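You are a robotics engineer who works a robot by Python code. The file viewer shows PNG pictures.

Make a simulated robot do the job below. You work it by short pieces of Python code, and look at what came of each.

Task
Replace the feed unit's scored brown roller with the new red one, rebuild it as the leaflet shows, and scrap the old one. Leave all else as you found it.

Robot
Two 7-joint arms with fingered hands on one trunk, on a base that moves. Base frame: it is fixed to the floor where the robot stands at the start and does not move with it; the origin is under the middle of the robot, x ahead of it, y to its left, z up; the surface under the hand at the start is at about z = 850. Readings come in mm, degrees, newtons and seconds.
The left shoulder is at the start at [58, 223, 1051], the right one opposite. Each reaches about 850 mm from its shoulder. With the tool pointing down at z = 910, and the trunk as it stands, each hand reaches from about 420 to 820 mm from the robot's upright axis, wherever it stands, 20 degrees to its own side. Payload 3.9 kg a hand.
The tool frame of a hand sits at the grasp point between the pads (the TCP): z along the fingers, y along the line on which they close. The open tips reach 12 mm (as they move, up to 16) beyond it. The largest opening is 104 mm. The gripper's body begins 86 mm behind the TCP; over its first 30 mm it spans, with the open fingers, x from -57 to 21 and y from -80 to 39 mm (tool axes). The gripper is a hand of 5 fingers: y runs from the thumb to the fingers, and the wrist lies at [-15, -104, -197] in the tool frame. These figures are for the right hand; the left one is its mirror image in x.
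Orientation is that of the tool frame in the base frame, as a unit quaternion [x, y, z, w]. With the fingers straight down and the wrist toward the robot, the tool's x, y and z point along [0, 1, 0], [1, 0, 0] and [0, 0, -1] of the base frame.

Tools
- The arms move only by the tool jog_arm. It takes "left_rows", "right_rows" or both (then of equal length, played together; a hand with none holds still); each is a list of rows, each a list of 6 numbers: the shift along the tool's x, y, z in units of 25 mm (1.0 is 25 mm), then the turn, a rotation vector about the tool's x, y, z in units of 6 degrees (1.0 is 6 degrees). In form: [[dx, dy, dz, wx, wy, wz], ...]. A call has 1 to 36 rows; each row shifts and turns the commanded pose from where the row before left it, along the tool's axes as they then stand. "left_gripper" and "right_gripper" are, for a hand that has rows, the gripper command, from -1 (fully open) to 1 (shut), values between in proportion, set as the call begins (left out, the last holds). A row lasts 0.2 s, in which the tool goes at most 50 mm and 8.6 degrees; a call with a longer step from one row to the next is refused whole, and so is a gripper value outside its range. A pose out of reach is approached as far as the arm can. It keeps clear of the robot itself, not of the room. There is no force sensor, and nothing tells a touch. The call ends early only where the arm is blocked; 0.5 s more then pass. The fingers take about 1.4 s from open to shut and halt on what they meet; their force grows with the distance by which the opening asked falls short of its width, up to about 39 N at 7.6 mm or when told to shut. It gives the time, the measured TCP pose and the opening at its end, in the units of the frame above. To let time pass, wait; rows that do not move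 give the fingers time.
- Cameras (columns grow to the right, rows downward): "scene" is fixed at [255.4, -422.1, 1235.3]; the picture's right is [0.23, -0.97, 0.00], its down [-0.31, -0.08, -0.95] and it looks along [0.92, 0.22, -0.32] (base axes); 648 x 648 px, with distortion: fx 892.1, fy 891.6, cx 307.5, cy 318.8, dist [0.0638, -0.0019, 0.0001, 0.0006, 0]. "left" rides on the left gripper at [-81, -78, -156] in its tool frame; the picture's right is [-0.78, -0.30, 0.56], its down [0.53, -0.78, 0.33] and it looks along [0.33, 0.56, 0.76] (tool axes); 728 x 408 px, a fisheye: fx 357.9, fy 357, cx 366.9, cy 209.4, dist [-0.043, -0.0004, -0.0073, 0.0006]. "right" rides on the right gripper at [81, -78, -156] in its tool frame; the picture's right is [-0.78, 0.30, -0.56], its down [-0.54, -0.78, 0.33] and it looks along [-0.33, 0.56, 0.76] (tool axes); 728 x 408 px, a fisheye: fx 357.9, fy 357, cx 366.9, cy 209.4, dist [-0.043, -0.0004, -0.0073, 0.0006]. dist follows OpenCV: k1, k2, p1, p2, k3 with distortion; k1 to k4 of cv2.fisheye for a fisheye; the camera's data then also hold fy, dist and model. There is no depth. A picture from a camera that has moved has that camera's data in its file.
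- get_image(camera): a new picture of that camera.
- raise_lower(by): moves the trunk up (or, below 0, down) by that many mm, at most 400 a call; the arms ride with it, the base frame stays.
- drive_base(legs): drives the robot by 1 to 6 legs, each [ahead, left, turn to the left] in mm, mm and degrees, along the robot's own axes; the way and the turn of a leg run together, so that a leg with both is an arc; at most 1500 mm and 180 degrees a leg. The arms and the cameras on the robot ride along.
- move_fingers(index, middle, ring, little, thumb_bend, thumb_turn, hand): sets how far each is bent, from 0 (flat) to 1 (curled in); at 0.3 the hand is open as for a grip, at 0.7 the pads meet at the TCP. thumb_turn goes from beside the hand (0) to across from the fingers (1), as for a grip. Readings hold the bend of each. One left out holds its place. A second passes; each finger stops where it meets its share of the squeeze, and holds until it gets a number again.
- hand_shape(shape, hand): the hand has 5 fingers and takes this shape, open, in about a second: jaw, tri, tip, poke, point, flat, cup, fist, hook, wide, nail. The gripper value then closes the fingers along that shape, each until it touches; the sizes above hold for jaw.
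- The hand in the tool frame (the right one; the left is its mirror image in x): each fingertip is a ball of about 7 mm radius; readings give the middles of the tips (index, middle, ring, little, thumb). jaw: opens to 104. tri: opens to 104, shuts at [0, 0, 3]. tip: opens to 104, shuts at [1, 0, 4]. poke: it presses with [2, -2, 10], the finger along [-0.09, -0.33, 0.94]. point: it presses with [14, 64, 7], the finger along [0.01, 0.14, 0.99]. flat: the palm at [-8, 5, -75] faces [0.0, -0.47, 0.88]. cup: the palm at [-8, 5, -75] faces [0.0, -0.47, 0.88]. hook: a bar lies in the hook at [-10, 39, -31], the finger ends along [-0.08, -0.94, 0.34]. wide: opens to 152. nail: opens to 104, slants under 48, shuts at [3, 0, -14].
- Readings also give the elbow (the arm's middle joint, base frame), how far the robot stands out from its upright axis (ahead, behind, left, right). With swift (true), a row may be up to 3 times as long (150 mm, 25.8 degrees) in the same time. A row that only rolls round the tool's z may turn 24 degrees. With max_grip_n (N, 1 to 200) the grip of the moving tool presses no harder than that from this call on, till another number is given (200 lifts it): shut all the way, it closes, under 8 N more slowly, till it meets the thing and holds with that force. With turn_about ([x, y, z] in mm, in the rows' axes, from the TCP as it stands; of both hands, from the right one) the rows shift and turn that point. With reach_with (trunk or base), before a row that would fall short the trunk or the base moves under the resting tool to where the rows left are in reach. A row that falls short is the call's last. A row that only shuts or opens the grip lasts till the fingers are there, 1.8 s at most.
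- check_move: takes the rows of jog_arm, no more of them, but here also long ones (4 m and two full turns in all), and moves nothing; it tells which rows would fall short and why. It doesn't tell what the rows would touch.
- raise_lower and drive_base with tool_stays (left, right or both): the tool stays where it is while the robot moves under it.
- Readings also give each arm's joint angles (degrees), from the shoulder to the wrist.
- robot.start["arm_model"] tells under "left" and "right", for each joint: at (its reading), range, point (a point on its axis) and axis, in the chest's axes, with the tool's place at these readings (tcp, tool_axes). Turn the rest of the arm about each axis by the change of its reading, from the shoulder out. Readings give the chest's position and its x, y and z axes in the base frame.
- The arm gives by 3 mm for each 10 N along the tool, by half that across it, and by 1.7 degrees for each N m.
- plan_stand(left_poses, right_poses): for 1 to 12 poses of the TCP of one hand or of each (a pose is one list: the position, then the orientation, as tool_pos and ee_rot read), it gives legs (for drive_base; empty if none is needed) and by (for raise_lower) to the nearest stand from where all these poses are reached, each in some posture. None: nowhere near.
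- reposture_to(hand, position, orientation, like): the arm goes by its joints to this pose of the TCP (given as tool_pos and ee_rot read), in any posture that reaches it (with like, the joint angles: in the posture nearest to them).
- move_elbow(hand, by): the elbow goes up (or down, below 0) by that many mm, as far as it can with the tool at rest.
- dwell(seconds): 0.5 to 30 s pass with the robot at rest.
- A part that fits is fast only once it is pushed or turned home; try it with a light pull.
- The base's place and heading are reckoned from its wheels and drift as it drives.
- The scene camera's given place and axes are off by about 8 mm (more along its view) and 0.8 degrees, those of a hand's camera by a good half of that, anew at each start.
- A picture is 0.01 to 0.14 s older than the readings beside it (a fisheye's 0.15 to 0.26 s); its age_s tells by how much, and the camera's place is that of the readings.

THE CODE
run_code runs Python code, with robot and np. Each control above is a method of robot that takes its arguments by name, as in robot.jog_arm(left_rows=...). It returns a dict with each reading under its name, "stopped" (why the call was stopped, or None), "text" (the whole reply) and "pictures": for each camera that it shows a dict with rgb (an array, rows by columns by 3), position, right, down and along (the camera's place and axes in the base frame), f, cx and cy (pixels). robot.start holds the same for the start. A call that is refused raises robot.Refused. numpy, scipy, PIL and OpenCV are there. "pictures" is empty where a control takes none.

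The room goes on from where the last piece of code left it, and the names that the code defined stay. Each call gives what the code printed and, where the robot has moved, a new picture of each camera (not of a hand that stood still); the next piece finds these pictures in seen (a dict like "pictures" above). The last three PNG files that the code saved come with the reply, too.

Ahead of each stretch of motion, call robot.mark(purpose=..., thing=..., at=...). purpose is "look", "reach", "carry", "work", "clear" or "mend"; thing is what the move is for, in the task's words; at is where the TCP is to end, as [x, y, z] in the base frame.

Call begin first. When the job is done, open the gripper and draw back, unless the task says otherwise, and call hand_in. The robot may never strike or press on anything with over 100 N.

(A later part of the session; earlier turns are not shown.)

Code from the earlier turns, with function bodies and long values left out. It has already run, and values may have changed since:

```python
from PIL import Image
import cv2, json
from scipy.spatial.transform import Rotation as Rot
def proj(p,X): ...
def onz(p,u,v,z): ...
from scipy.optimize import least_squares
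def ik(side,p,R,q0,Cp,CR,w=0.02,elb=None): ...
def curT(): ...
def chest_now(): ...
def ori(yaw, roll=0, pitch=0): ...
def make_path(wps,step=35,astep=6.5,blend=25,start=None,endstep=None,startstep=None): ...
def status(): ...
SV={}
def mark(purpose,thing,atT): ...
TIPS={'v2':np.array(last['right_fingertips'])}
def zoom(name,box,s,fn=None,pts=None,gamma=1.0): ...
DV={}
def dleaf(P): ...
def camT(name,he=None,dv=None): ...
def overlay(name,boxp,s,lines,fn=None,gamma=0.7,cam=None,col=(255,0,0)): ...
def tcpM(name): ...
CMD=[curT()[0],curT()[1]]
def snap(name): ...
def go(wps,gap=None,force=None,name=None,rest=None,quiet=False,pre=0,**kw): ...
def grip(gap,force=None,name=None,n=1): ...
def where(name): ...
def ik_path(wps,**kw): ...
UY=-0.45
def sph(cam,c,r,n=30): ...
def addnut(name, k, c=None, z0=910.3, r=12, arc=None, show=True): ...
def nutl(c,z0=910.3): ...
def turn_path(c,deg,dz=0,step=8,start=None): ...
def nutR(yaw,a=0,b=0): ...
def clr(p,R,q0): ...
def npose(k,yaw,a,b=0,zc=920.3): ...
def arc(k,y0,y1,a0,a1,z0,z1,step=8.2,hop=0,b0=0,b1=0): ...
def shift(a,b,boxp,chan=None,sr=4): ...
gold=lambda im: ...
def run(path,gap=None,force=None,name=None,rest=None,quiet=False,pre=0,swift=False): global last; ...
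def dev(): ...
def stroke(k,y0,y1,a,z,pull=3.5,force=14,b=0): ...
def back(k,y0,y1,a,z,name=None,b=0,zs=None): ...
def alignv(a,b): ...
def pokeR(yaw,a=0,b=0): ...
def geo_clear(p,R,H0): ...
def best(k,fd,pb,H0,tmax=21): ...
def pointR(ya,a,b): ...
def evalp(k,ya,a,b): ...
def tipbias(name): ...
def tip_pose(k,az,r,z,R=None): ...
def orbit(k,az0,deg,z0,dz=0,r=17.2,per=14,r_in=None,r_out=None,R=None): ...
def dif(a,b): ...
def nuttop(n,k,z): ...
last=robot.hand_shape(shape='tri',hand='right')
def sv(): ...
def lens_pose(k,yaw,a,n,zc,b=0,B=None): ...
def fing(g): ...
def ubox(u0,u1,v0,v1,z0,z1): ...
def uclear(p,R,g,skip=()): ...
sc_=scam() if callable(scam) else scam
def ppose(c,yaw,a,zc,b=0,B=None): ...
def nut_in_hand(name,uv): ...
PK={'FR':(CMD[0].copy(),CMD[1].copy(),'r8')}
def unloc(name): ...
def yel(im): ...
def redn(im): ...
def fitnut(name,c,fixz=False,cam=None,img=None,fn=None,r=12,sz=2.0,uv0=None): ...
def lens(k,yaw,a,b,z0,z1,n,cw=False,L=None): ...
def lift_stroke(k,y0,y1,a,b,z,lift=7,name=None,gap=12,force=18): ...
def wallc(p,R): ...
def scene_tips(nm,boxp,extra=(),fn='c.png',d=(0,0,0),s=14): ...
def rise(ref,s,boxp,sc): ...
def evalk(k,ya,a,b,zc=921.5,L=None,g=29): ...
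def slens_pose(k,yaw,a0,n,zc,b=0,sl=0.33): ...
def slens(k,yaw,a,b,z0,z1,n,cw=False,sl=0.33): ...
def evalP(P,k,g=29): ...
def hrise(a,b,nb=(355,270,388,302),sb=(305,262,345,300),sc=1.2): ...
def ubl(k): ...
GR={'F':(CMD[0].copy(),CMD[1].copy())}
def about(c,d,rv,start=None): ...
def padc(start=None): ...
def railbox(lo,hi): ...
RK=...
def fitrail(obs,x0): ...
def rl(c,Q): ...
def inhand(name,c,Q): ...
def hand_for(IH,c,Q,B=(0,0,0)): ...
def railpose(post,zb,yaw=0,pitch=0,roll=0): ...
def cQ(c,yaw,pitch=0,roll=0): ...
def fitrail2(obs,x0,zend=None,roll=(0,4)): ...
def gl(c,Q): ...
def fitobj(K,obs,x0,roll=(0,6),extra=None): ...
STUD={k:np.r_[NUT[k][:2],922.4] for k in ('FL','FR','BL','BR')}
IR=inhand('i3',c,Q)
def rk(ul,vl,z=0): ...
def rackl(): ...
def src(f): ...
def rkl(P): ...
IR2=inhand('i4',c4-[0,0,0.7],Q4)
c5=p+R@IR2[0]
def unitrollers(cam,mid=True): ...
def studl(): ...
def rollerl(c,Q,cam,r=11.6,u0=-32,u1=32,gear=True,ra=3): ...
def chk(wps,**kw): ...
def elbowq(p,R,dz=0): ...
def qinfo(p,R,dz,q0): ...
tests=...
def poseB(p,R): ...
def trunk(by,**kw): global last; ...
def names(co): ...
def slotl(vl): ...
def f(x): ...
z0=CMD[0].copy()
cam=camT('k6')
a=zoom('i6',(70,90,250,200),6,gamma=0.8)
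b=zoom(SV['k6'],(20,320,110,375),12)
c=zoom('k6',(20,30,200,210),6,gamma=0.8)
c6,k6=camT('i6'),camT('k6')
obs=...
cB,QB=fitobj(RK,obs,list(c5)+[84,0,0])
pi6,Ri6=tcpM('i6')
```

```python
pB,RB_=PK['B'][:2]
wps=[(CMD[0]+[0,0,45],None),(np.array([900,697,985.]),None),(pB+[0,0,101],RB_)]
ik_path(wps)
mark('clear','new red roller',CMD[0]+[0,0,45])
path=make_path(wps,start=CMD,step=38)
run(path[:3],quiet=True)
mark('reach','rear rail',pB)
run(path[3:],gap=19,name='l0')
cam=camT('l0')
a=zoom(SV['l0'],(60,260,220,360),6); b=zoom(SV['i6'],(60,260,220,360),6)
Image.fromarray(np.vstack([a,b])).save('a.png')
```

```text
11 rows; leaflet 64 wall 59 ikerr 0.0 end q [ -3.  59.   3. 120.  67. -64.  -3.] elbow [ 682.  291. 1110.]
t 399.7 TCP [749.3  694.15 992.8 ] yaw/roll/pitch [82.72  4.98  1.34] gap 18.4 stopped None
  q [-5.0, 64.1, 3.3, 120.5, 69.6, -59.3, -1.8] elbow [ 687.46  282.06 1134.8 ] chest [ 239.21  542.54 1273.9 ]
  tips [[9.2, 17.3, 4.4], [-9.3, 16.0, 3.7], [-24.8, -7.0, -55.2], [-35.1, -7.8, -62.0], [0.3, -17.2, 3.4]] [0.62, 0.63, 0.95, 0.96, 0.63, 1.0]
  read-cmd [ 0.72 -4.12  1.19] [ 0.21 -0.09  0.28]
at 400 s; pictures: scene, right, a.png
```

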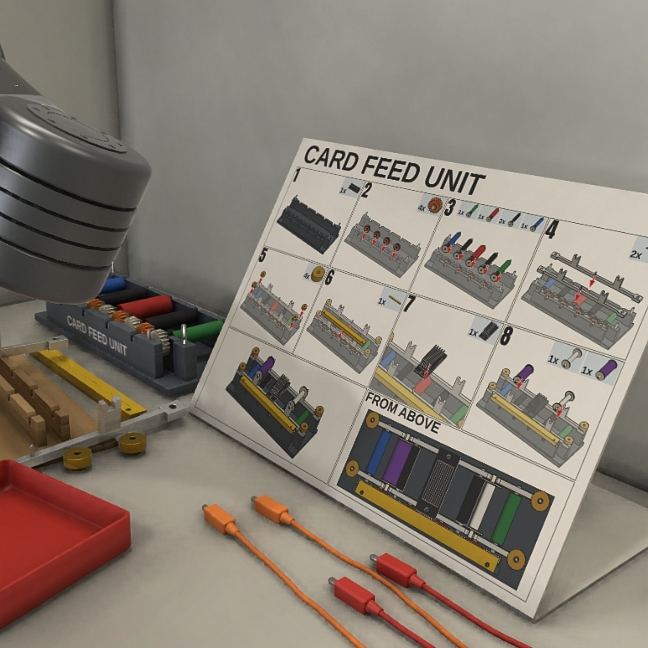

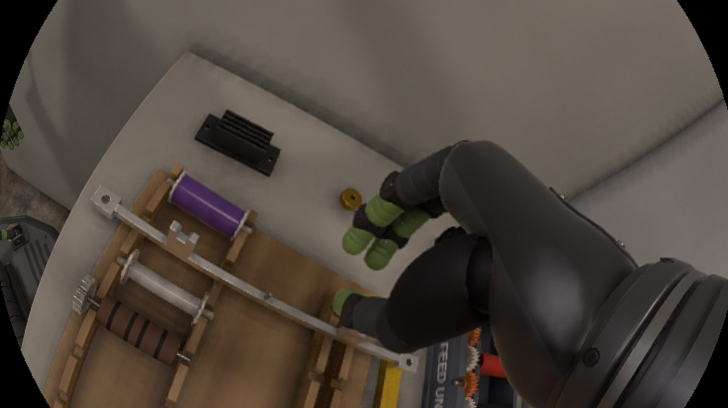

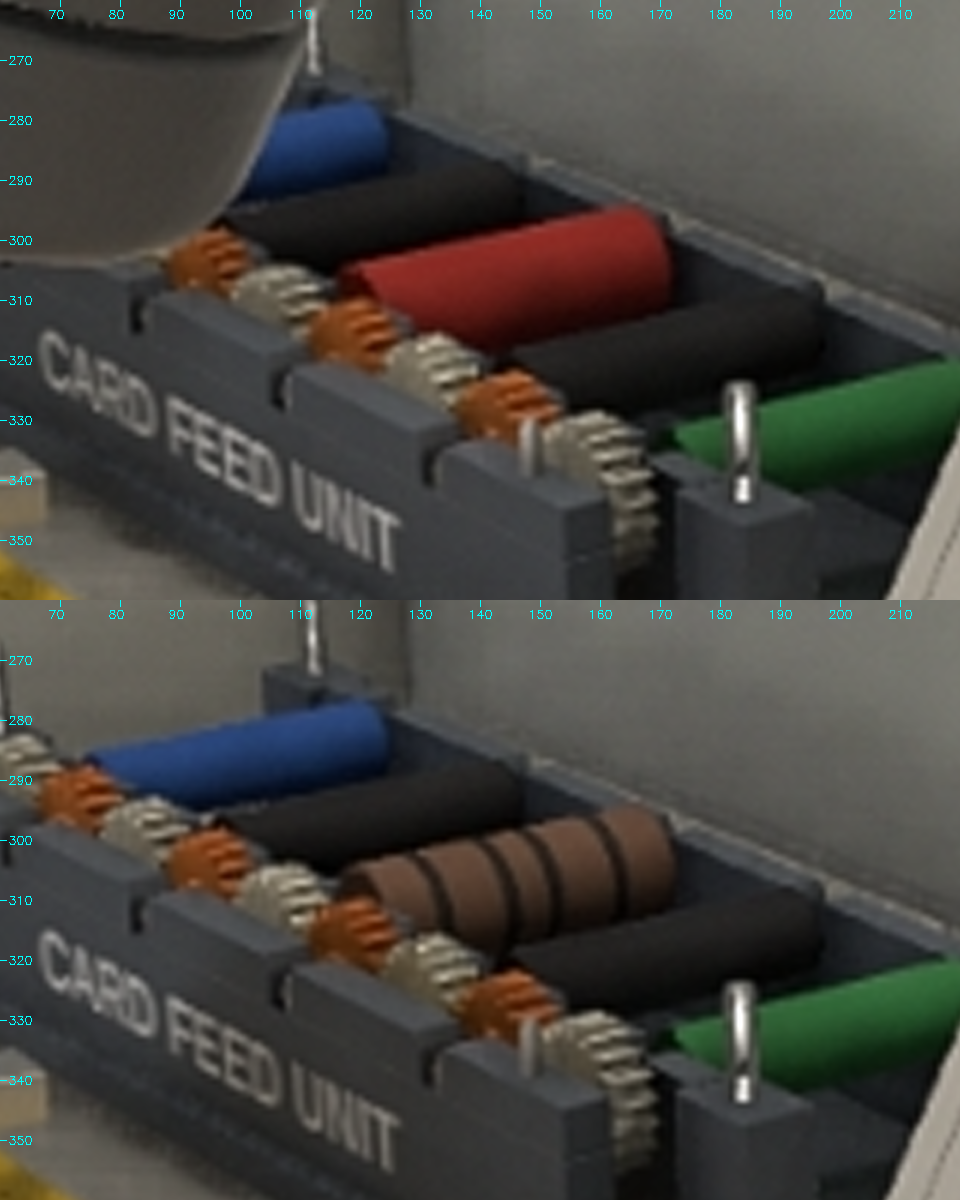

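```python
trunk(-76)
snap('l1'); cam=camT('l1'); p,R=where('l1')
cN,rN=chest_now()
overlay('l1',(40,60,540,400),3,rl(cB,QB),'a.png')
```

```text
t 401.2 TCP [749.26 694.74 915.6 ] yaw/roll/pitch [82.72  4.98  1.34] gap 18.4 stopped None
  q [-7.3, 70.6, 2.2, 121.5, 71.5, -52.5, 0.9] elbow [ 705.    275.27 1089.5 ] chest [ 243.8   547.32 1199.8 ]
  tips [[9.2, 17.3, 4.4], [-9.3, 16.0, 3.7], [-24.8, -7.0, -55.2], [-35.1, -7.8, -62.0], [0.3, -17.2, 3.4]] [0.62, 0.63, 0.95, 0.96, 0.63, 1.0]
[-314.0, 78.0] moved [ -0.04   0.58 -77.2 ] [0. 0. 0.]
l1 true [749.26 694.74 915.6 ] [82.72  4.98  1.34] true-cmd [ 0.72 -4.12  1.19] [ 0.21 -0.09  0.28]
at 401 s; pictures: scene, right, left, a.png
```

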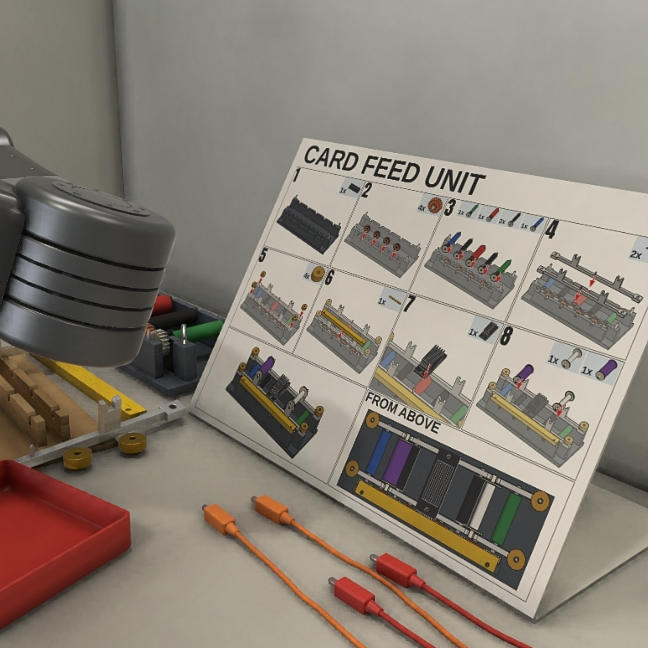

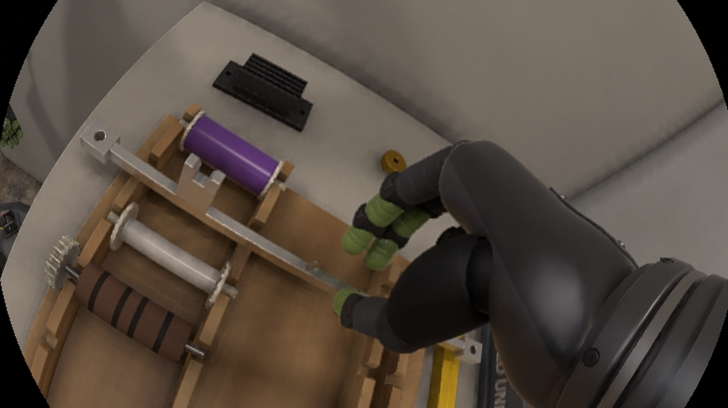

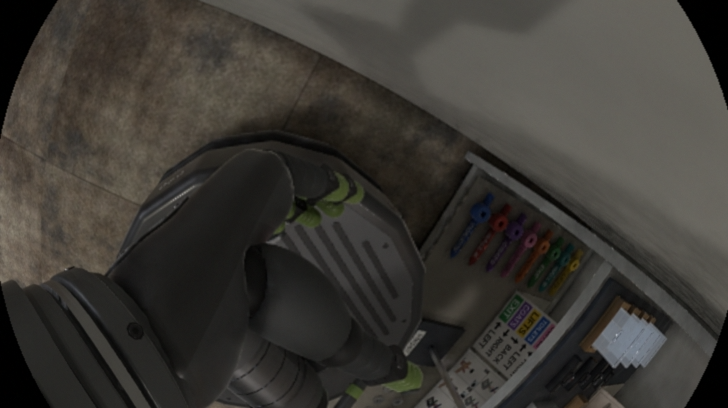

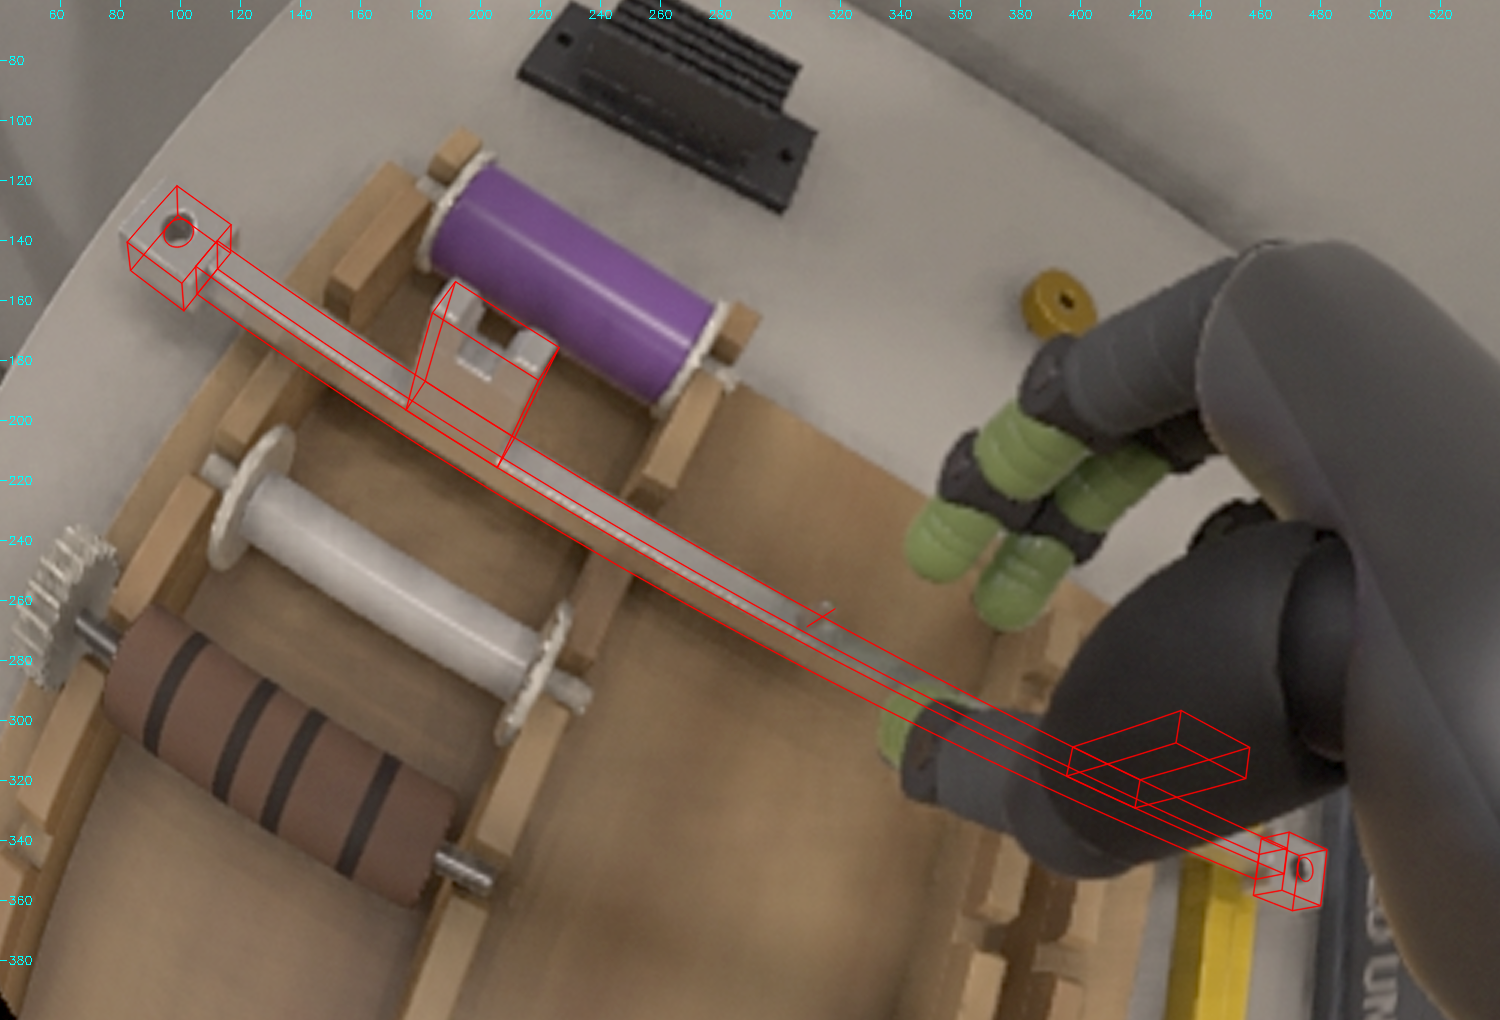

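```python
qn=last['right_joint angles']
def chain(q,poses):
    for lab,(p_,R_) in poses:
        q0_=q
        for t in (0.25,0.5,0.75,1):
            pass
        q,e,pts=ik('right',p_,R_,q,cN,rN); fa=np.linspace(pts[3],pts[5],10)
        print(lab,q.round(0),'e%.0f'%e,'elbow',pts[3].round(0),'scene px',proj(sc_,pts[3])[0].round(0),'arm-leaf %.0f'%(dleaf(fa)-np.linspace(68,50,10)).min())
seq=[('mid',(np.array([880,690,960.]),ori(45))),('railB',GR['B'][:2]),('mid',(np.array([880,600,960.]),ori(45))),('frail',(np.array([770,486,865.]),ori(90))),('mid',(np.array([880,600,960.]),ori(45))),('guard',GR['guard'][:2])]+[(k,tests[k]) for k in ('BR3','BR-25','BR32','FRlens','FR86','FL55','FL92','BL40','BL62')]
chain(qn,seq); print(); chain([35.6,86.1,-56.1,119.9,70,-31.8,11.3],seq)
```

```text
mid [ 20.  64.  -7. 108.  51. -76.  29.] e0 elbow [ 724.  332. 1066.] scene px [ 67. 276.] arm-leaf 198
railB [ 38.  49. -18.  77.  17. -80.  55.] e0 elbow [ 730.  426. 1034.] scene px [ 19. 288.] arm-leaf 139
mid [  0.  50.  28. 114.  49. -88.  10.] e0 elbow [664. 311. 994.] scene px [  3. 409.] arm-leaf 192
frail [-25.  31.  52. 116.  76. -94. -52.] e0 elbow [534. 254. 949.] scene px [-194.  597.] arm-leaf 168
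mid [ 10.  37.  32. 114.  39. -99.  -2.] e0 elbow [647. 375. 949.] scene px [-55. 446.] arm-leaf 192
guard [ 28.  24.   8.  96.  -9. -95.  38.] e0 elbow [646. 496. 942.] scene px [-114.  400.] arm-leaf 205
BR3 [ 28.  40.  16.  82.   2. -91.  20.] e0 elbow [696. 430. 986.] scene px [-21. 357.] arm-leaf 102
BR-25 [  39.   36.   11.   71.  -15. -101.   42.] e0 elbow [ 709.  478. 1003.] scene px [-32. 315.] arm-leaf 117
BR32 [ 21.  43.  24.  85.  22. -82.  -7.] e0 elbow [689. 394. 983.] scene px [-11. 376.] arm-leaf 79
FRlens [ 10.  38.  34. 101.  32. -90. -10.] e0 elbow [650. 371. 953.] scene px [-48. 442.] arm-leaf 126
FR86 [ 13.  44.  36.  86.  59. -94. -58.] e0 elbow [675. 362. 979.] scene px [-10. 401.] arm-leaf 75
FL55 [ 54.  20.   7.  59.  16. -82. -16.] e0 elbow [ 688.  591. 1027.] scene px [-112.  261.] arm-leaf 221
FL92 [ 66.  23.   9.  34.  30. -84. -60.] e0 elbow [ 717.  601. 1089.] scene px [-92. 183.] arm-leaf 206
BL40 [ 61.  20.  11.  42.   6. -65.  -9.] e0 elbow [ 703.  604. 1064.] scene px [-106.  214.] arm-leaf 213
BL62 [ 69.  24.  15.  26.  18. -64. -39.] e0 elbow [ 724.  600. 1107.] scene px [-85. 161.] arm-leaf 189

mid [ 47.  80. -49. 108.  60. -60.  41.] e0 elbow [ 743.  312. 1159.] scene px [100. 134.] arm-leaf 206
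railB [ 53.  62. -52.  77.  34. -73.  70.] e0 elbow [ 758.  400. 1105.] scene px [ 63. 196.] arm-leaf 138
mid [ 50.  99. -62. 114.  68. -45.  37.] e0 elbow [ 702.  244. 1227.] scene px [85. 21.] arm-leaf 192
frail [  84.  116. -113.  116.  114.  -35.  -58.] e0 elbow [ 622.  171. 1207.] scene px [-3. 74.] arm-leaf 168
mid [  96.   98. -103.  114.   67.  -51.   34.] e0 elbow [ 699.  238. 1192.] scene px [90. 92.] arm-leaf 192
guard [  87.   67. -102.   96.   44.  -75.   96.] e0 elbow [ 771.  396. 1185.] scene px [73. 81.] arm-leaf 198
BR3 [  90.   78. -103.   82.   52.  -68.   65.] e0 elbow [ 755.  335. 1192.] scene px [95. 77.] arm-leaf 102
BR-25 [  89.   69. -102.   71.   55.  -84.   85.] e0 elbow [ 770.  388. 1189.] scene px [77. 76.] arm-leaf 113
BR32 [  89.   86. -102.   85.   60.  -48.   33.] e0 elbow [ 738.  296. 1193.] scene px [101.  81.] arm-leaf 79
FRlens [  89.   96. -102.  101.   63.  -45.   31.] e0 elbow [ 707.  247. 1195.] scene px [94. 84.] arm-leaf 126
FR86 [  96.   95. -108.   86.  114.  -44.  -55.] e0 elbow [ 710.  252. 1192.] scene px [96. 90.] arm-leaf 75
FL55 [  96.   47. -116.   59.   98.  -41.   13.] e0 elbow [ 770.  509. 1211.] scene px [-1. 37.] arm-leaf 206
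FL92 [ 85.  41. -94.  34. 120. -59. -53.] e0 elbow [ 760.  544. 1170.] scene px [-25.  88.] arm-leaf 188
BL40 [  90.   42. -109.   42.   91.  -38.   21.] e0 elbow [ 763.  537. 1186.] scene px [-20.  69.] arm-leaf 195
BL62 [ 83.  39. -90.  26. 110. -46. -29.] e0 elbow [ 756.  554. 1160.] scene px [-34. 100.] arm-leaf 177
at 401 s; pictures: none, as the robot has not moved
```

```python
p0_=curT()[0]
last=robot.move_elbow(hand='right',by=92); status()
snap('l2'); cam=camT('l2'); p,R=where('l2')
overlay('l2',(40,60,540,400),3,rl(cB,QB),'a.png')
print(pi6-p)
```

```text
t 402.6 TCP [749.01 694.92 915.6 ] yaw/roll/pitch [82.72  4.98  1.34] gap 18.4 stopped None
  q [11.6, 87.3, -27.4, 121.6, 74.7, -35.3, 8.6] elbow [ 727.35  279.76 1173.9 ] chest [ 244.68  547.81 1197.6 ]
  tips [[9.2, 17.3, 4.4], [-9.3, 16.0, 3.7], [-24.8, -7.0, -55.2], [-35.1, -7.8, -62.0], [0.3, -17.2, 3.4]] [0.62, 0.63, 0.95, 0.96, 0.63, 1.0]
l2 true [749.01 694.92 915.6 ] [82.72  4.98  1.34] true-cmd [ 0.47 -3.93  1.19] [ 0.21 -0.09  0.28]
[  0.85   0.35 -24.4 ]
at 403 s; pictures: scene, a.png
```

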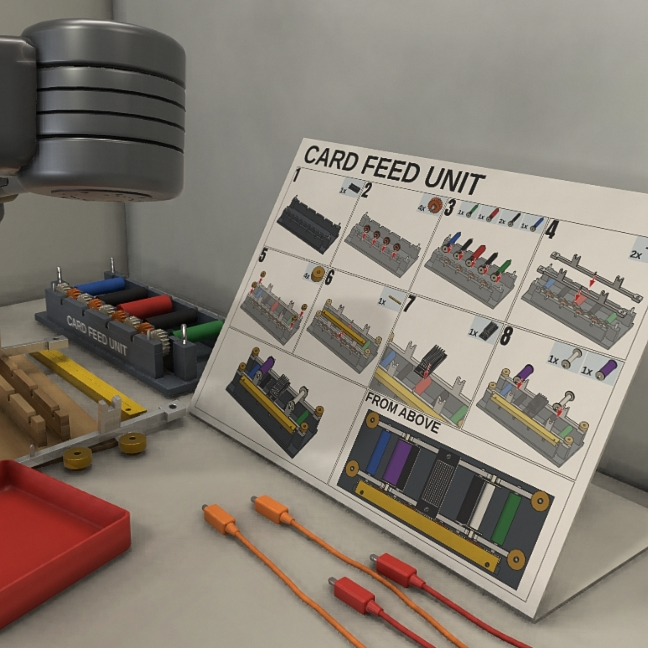

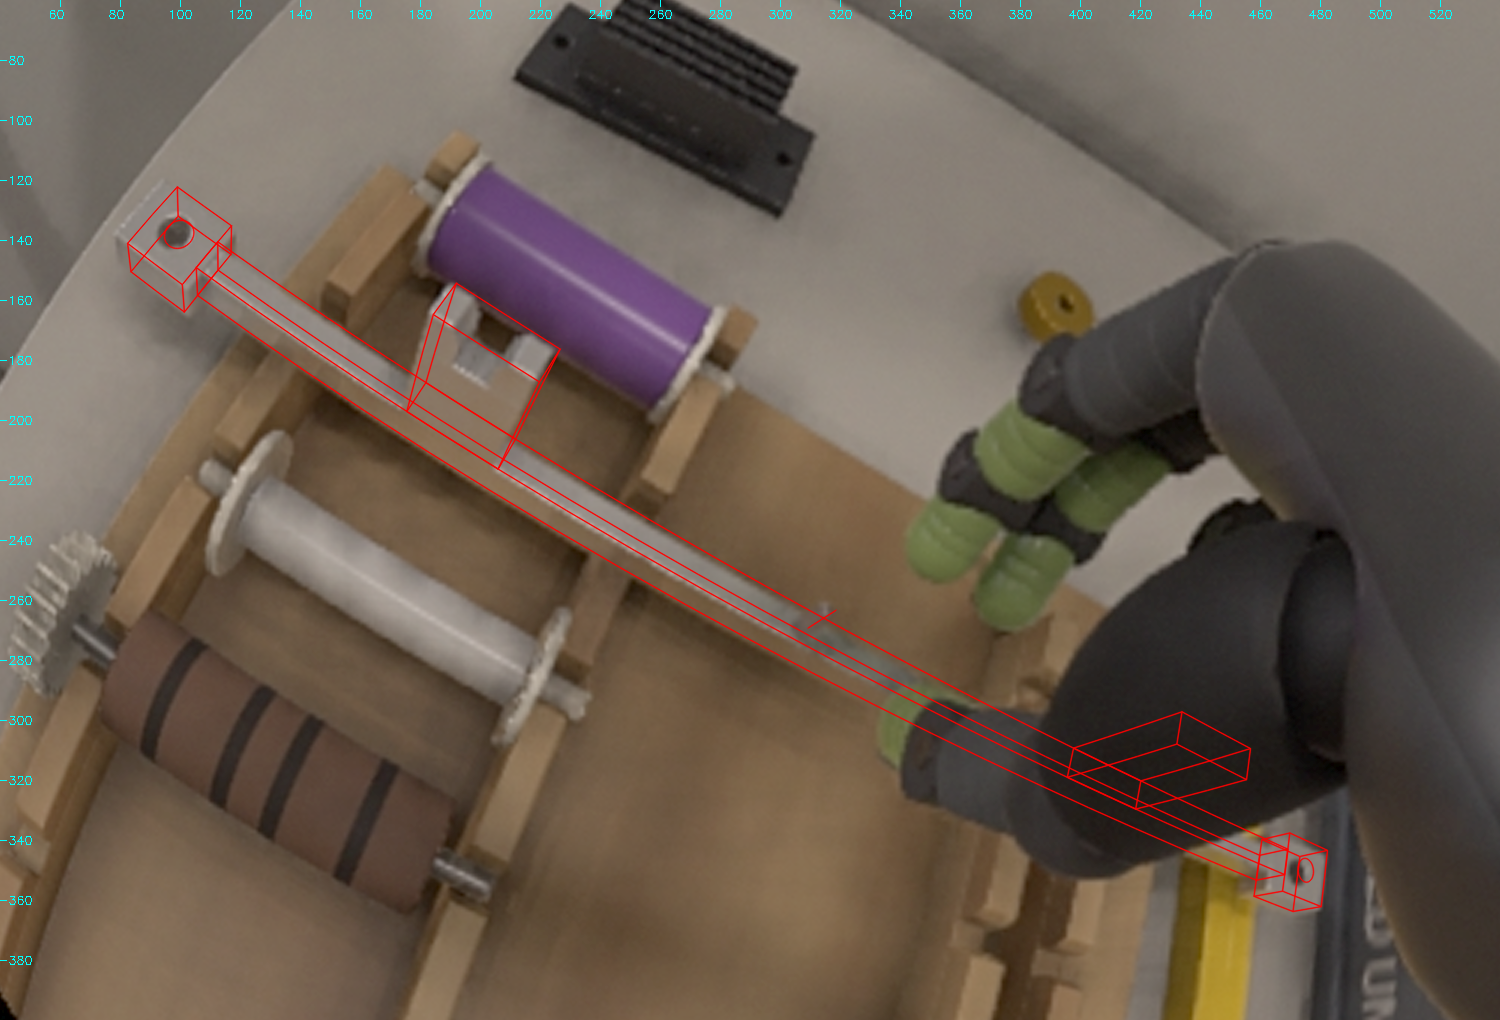

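```python
def patch(cam,X,half,res):
    n=int(half/res); g=np.arange(-n,n+1)*res; A,B_=np.meshgrid(g,g,indexing='ij')
    P=np.stack([X[0]+A,X[1]+B_,X[2]+0*A],-1).reshape(-1,3); uv=proj(cam,P).reshape(2*n+1,2*n+1,2).astype(np.float32)
    return cv2.remap(cam['rgb'],uv[...,0],uv[...,1],cv2.INTER_CUBIC).astype(np.float32)
def reg(name,ref,feats,half=9,sr=7,res=0.3,srot=0.15,verbose=True):
    DV.pop(name,None); cr_=camT(ref); cn=camT(name); O=[]
    for f_ in feats:
        X=onz(cr_,*f_) if len(f_)==3 else np.array(f_[:3],float)
        a=patch(cr_,X,half,res); b=patch(cn,X,half+sr,res)
        m=cv2.matchTemplate(b,a,cv2.TM_CCOEFF_NORMED); i,j=np.unravel_index(m.argmax(),m.shape); k=(m.shape[0]-1)//2
        if m.max()<0.8 or not(0<i<2*k and 0<j<2*k):
            if verbose: print('  skip',f_,round(float(m.max()),2))
            continue
        di=0.5*(m[i-1,j]-m[i+1,j])/(m[i-1,j]-2*m[i,j]+m[i+1,j]); dj=0.5*(m[i,j-1]-m[i,j+1])/(m[i,j-1]-2*m[i,j]+m[i,j+1])
        O.append((X,proj(cn,X+[(i+di-k)*res,(j+dj-k)*res,0])[0]))
    def f(x):
        c=camT(name,dv=x); return np.concatenate([(proj(c,X)[0]-uv)/0.3 for X,uv in O]+[x[:3]/2.5,x[3:]/srot])
    s=least_squares(f,np.zeros(6),loss='soft_l1'); DV[name]=s.x
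    p_,R_=tcpM(name); pr_,Rr_=tcpM(ref)
    if verbose: print('reg',len(O),'dv',s.x.round(2),'res px',(f(s.x)[:2*len(O)]*0.3).round(1)); print('  ref-now',(pr_-p_).round(2),np.degrees(Rot.from_matrix(Rr_@R_.T).as_rotvec()).round(2))
    return pr_-p_,np.degrees(Rot.from_matrix(Rr_@R_.T).as_rotvec())
FI6=[(96.7,110.4,892),(215,140,924),(109,200,877),(243,283,877),(409,149,863),(315,95,856),(205,355,879),(58,268,879)]
d,rv=reg('l2','i6',FI6)
```

```text
skip (409, 149, 863) 0.61
  skip (205, 355, 879) 0.57
  skip (58, 268, 879) 0.59
reg 5 dv [ 1.32 -0.42  0.87  0.02 -0.01 -0.08] res px [ 0.  -0.  -0.1  0.2 -0.2 -0.3  0.4 -0.1  0.   0.1]
  ref-now [ -0.62   0.83 -25.33] [-0.25 -0.03 -0.17]
at 403 s; pictures: none, as the robot has not moved
```

```python
Rn=Rot.from_rotvec(np.radians(rv)).as_matrix()@CMD[1]
go([(CMD[0]+d+[0,0,-0.3],Rn)],step=13,endstep=3.5,rest=1,quiet=True)
grip(2,18,name='l3')
d3,rv3=reg('l3','i6',FI6[2:6])
mark('carry','rear rail',GR['B'][0])
z0=CMD[0].copy()
run([(z0+[0,0,dz],CMD[1]) for dz in (2,6,12,21,32)],name='l4')
ims=[]
for n in ('l3','l4'):
    cam=camT(n); p,R=tcpM(n); ims.append(overlay(n,(60,80,520,380),3,rl(p+R@IR2[0],R@IR2[1])))
Image.fromarray(np.vstack(ims)).save('a.png')
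overlay(SV['l4'],(0,280,120,380),8,rl(p+R@IR2[0],R@IR2[1]),'b.png',cam=sc_)
```

```text
t 405.3 TCP [749.75 694.22 889.2 ] yaw/roll/pitch [82.34  4.68  1.13] gap 2.5 stopped None
  q [10.1, 83.9, -28.8, 120.2, 69.1, -34.8, 10.1] elbow [ 728.59  285.14 1155.3 ] chest [ 244.73  547.73 1197.6 ]
  tips [[8.6, 6.9, 4.1], [-9.5, 4.6, 4.2], [-24.5, -7.0, -59.7], [-35.5, -7.2, -66.6], [1.0, -9.8, 2.7]] [0.7, 0.7, 0.98, 0.99, 0.68, 1.0]
  read-cmd [ 1.82 -5.46  0.42] [ 0.14 -0.24  0.09]
reg 4 dv [-0.19  0.09 -0.16  0.06 -0.15 -0.09] res px [-0.1  0.2 -0.1 -0.3  0.  -0.1  0.3  0.2]
  ref-now [-0.21  0.93  1.85] [0.03 0.29 0.2 ]
t 406.9 TCP [749.62 695.1  923.3 ] yaw/roll/pitch [82.34  4.82  1.05] gap 2.5 stopped None
  q [12.4, 87.1, -26.6, 122.3, 74.0, -37.1, 10.1] elbow [ 726.39  280.44 1174.9 ] chest [ 244.81  547.79 1197.6 ]
  tips [[8.6, 6.9, 4.1], [-9.5, 4.6, 4.2], [-25.3, -5.1, -64.8], [-37.1, -6.3, -71.2], [1.2, -9.2, 2.9]] [0.7, 0.7, 1.0, 1.0, 0.68, 1.0]
  read-cmd [ 1.69 -4.58  2.52] [ 0.28 -0.33  0.09]
at 407 s; pictures: scene, right, a.png, b.png
```

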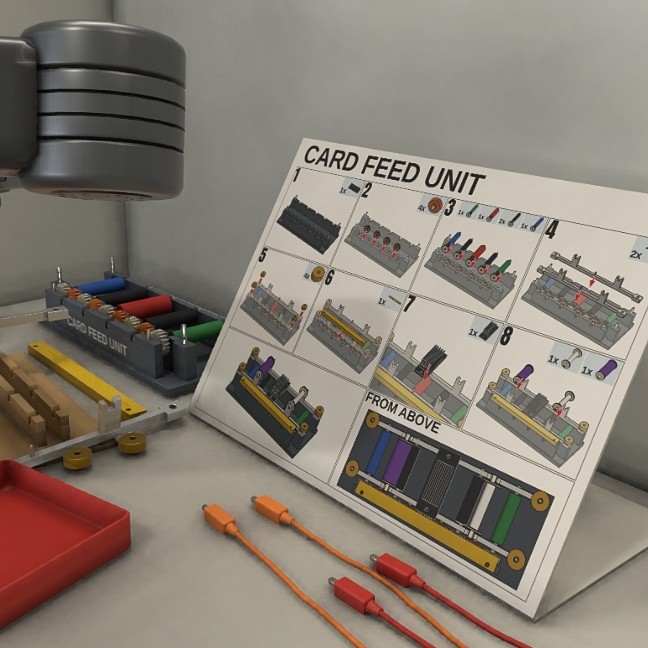

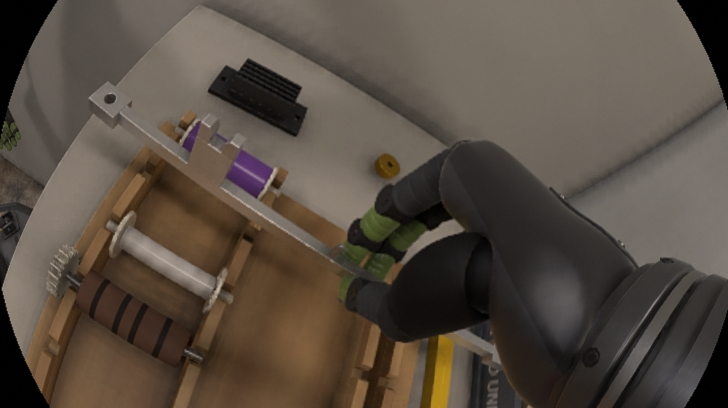

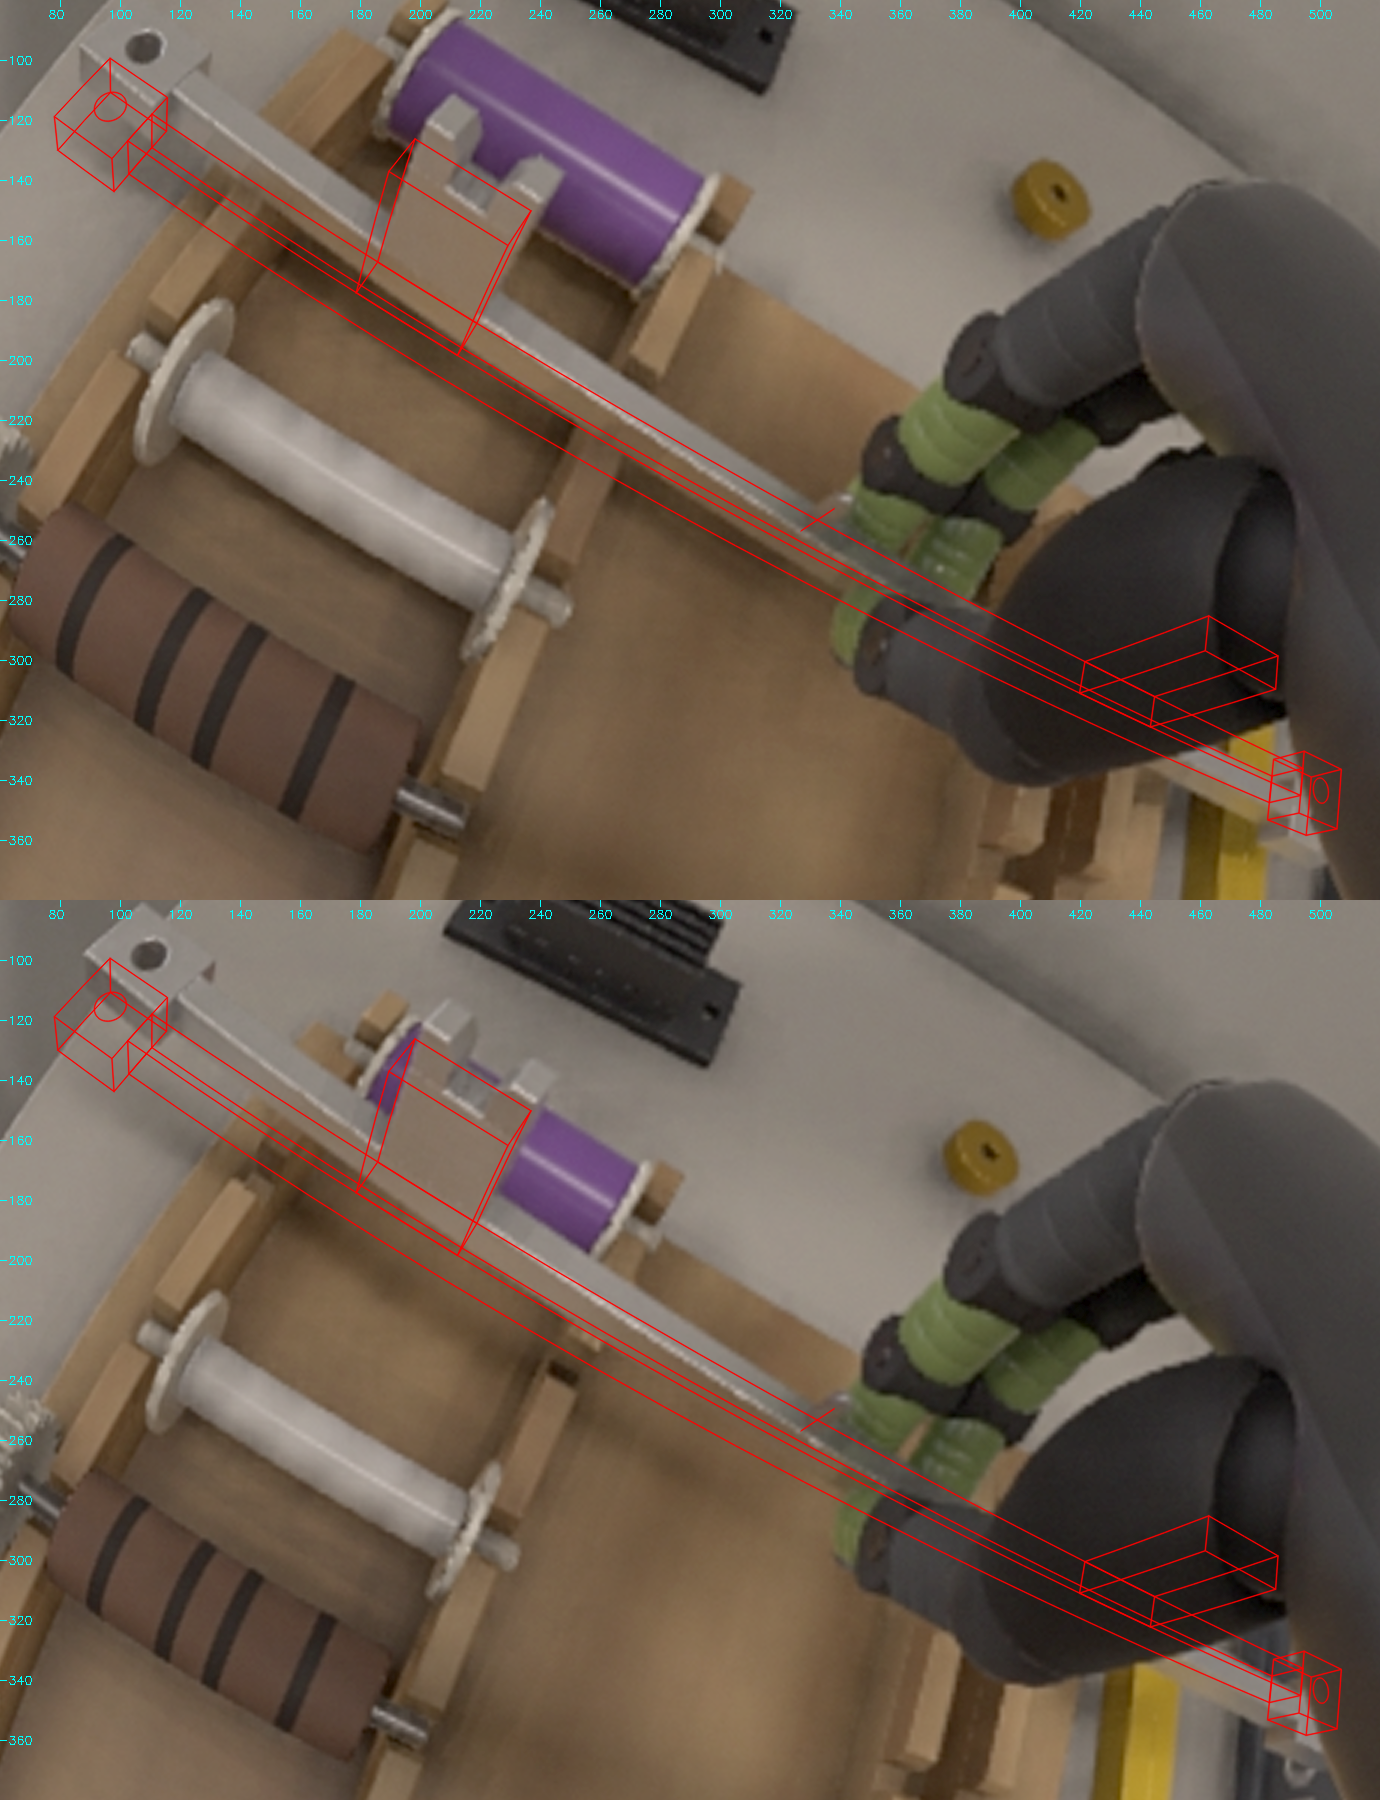

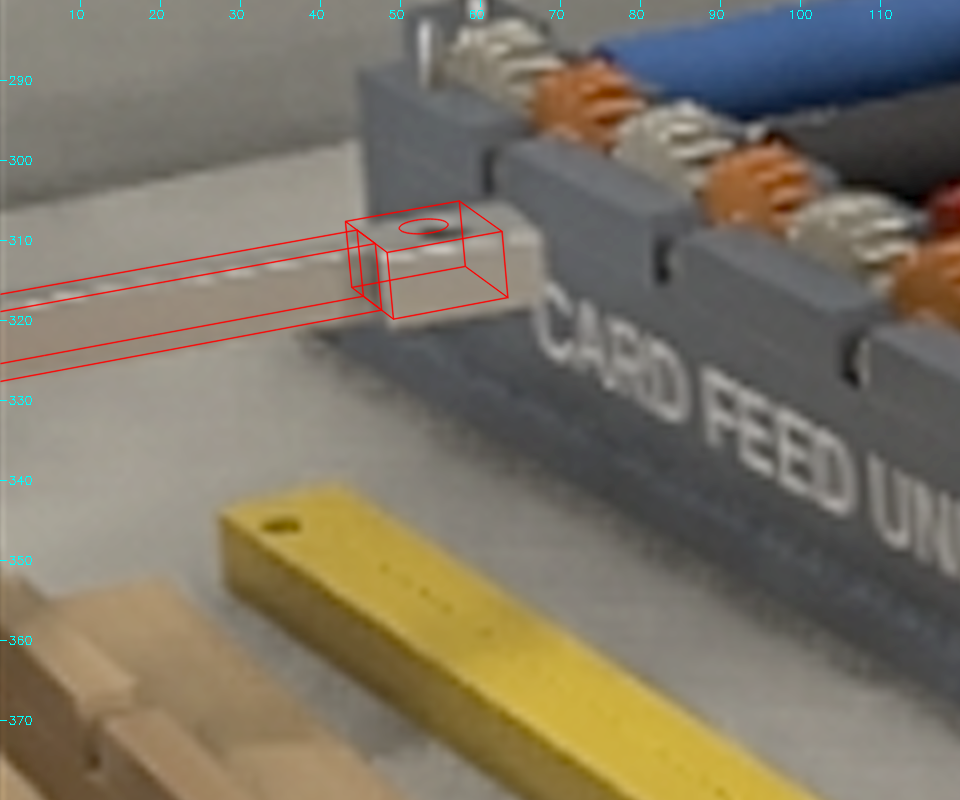

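```python
a=zoom('l4',(85,80,255,170),7,gamma=0.8); b=zoom(SV['l4'],(30,295,80,325),14)
c=zoom('l4',(440,320,510,375),7,gamma=0.8)
pad=np.zeros((max(b.shape[0],c.shape[0]),1190,3),np.uint8); pad[:b.shape[0],:b.shape[1]]=b; pad[:c.shape[0],700:700+c.shape[1]]=c
Image.fromarray(np.vstack([a,pad])).save('a.png')
```

```text
at 407 s; pictures: a.png
```

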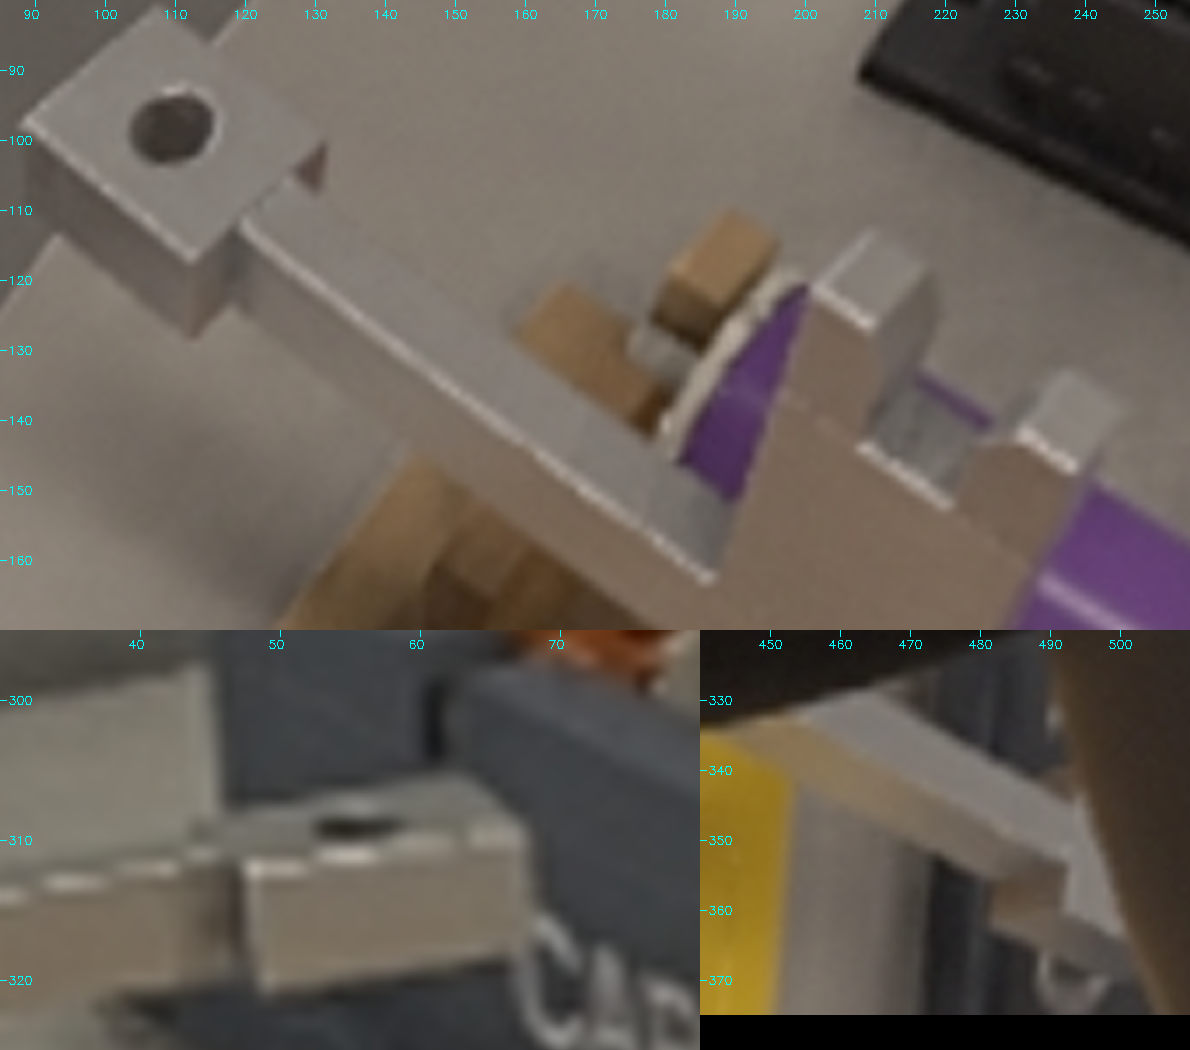

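```python
hRw=cB+QB@RK['hR']
h0=onz(k6,152.8,177,hRw[2])
for px in [(128.5,173.8),(148.3,153.5),(177.3,179.8),(158.5,200.5)]: print((QB.T@(onz(k6,*px,hRw[2])-h0)).round(1))
RK.update({'cRi-':[-9,-135,0],'cRi+':[9,-135,0],'cRo-':[-9,-155,0],'cRo+':[9,-155,0],'cLi-':[-9,135,0],'cLi+':[9,135,0],'cLo-':[-9,155,0],'cLo+':[9,155,0]})
cam=camT('l4'); p,R=tcpM('l4'); c0=p+R@IR2[0]
obs=[(cam,'hL',(109.6,98.2)),(cam,'pL1',(209.5,119.8)),(cam,'pL2',(238,140)),(cam,'cLi-',(112.3,117)),(cam,'cLo-',(88.5,97.3)),(cam,'cRi-',(492.3,360.5)),(sc_,'hR',(55.6,309))]
c4,Q4=fitobj(RK,obs,list(c0)+[81,0,0],extra=lambda c,Q:(c-c0)/2.5)
IR3=inhand('l4',c4,Q4); print(IR3)
```

```text
[-7.4 11.  -0.1]
[ 7.9 10.7 -0.1]
[  7.5 -10.8   0.1]
[ -7.3 -10.3   0.1]
centre [730.3 698.7 925. ] ypr [80.17  0.02 -0.98] res [ 1.  -1.   1.6  0.8 -0.7 -0.9 -1.3  0.1 -0.1  1.2 -0.5  0.2 -0.1 -0.5 -0.2  0.2  0.6  1.3]
(array([19.7 ,  1.12, -1.03]), array([[-0.04,  1.  ,  0.03],
       [ 1.  ,  0.04,  0.06],
       [ 0.06,  0.03, -1.  ]]))
at 407 s; pictures: none, as the robot has not moved
```

```python
RK.update({'cRi-':[-7.5,-134.3,0],'cRi+':[7.5,-134.3,0],'cRo-':[-7.5,-155.7,0],'cRo+':[7.5,-155.7,0],'cLi-':[-7.5,134.3,0],'cLi+':[7.5,134.3,0],'cLo-':[-7.5,155.7,0],'cLo+':[7.5,155.7,0]})
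c4,Q4=fitobj(RK,obs,list(c0)+[81,0,0],extra=lambda c,Q:(c-c0)/2.5)
IR3=inhand('l4',c4,Q4)
cS=(STUD['BL']+STUD['BR'])/2
Bb=np.array([1.0,-2.0,1.0])
def railpose(IH,c,yaw,B=Bb): return hand_for(IH,*cQ(c,yaw),B)
W=[railpose(IR3,c,y) for c,y in (((735,700,965),80),((860,705,975),45),((985,703,970),5),((cS[0],cS[1],958),UY),((cS[0],cS[1],941),UY))]
ik_path(W,step=28,astep=4.5)
path=make_path(W,start=CMD,step=28,astep=4.5,blend=30)
mn=1e9;mw=1e9
for p_,R_ in path:
    c_r=p_+Bb+R_@IR3[0]; Q_r=R_@IR3[1]; E=np.array([c_r+Q_r@[0,s,-9.6] for s in (-156,156)]); mn=min(mn,dleaf(E).min()); mw=min(mw,(1130-E[:,0]).min(),(958-E[:,1]).min())
print(len(path),'rail-leaflet',mn,'rail-wall',mw)
```

```text
centre [730.  697.5 925.1] ypr [80.   -0.12  0.64] res [-0.2  0.2  1.2  1.  -1.1 -0.7  0.2 -0.  -0.1 -0.2 -0.4 -0.   0.3 -0.5  0.1  0.1  0.1  1.3]
23 rows; leaflet 124 wall 24 ikerr 0.0 end q [ 44.  57. -29.  79.  28. -78.  59.] elbow [ 748.  405. 1071.]
23 rail-leaflet 57.61210408662087 rail-wall 94.77595730238795
at 407 s; pictures: none, as the robot has not moved
```

```python
run(path,name='l5')
cam=camT('l5'); p,R=where('l5')
def studl(): return [np.array([STUD[k]-[0,0,21.7],STUD[k]]) for k in STUD]
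a=overlay('l5',(60,70,260,200),6,rl(p+R@IR3[0],R@IR3[1])+studl())
b=overlay('l5',(400,290,520,390),6,rl(p+R@IR3[0],R@IR3[1])+studl())
pad=np.zeros((600,1200,3),np.uint8); pad[:,:720]=b
Image.fromarray(np.vstack([a,pad])).save('a.png')
overlay(SV['l5'],(80,200,260,340),7,rl(p+R@IR3[0],R@IR3[1])+studl(),'b.png',cam=sc_)
```

```text
t 412.2 TCP [1033.04  677.01  941.3 ] yaw/roll/pitch [ 2.25  1.86 -5.28] gap 2.2 stopped None
  q [42.6, 57.9, -28.4, 79.8, 28.2, -77.4, 58.8] elbow [ 747.88  401.87 1075.5 ] chest [ 243.74  547.41 1202.3 ]
  tips [[7.5, 7.2, 4.1], [-9.5, 4.6, 4.2], [-25.3, -5.1, -64.8], [-37.1, -6.3, -71.2], [-0.2, -8.6, 1.7]] [0.7, 0.7, 1.0, 1.0, 0.68, 1.0]
  read-cmd [-0.9  -1.77  3.14] [-0.13 -0.07  0.48]
l5 true [1033.04  677.01  941.3 ] [ 2.25  1.86 -5.28] true-cmd [-0.9  -1.77  3.14] [-0.13 -0.07  0.48]
at 412 s; pictures: scene, right, a.png, b.png
```

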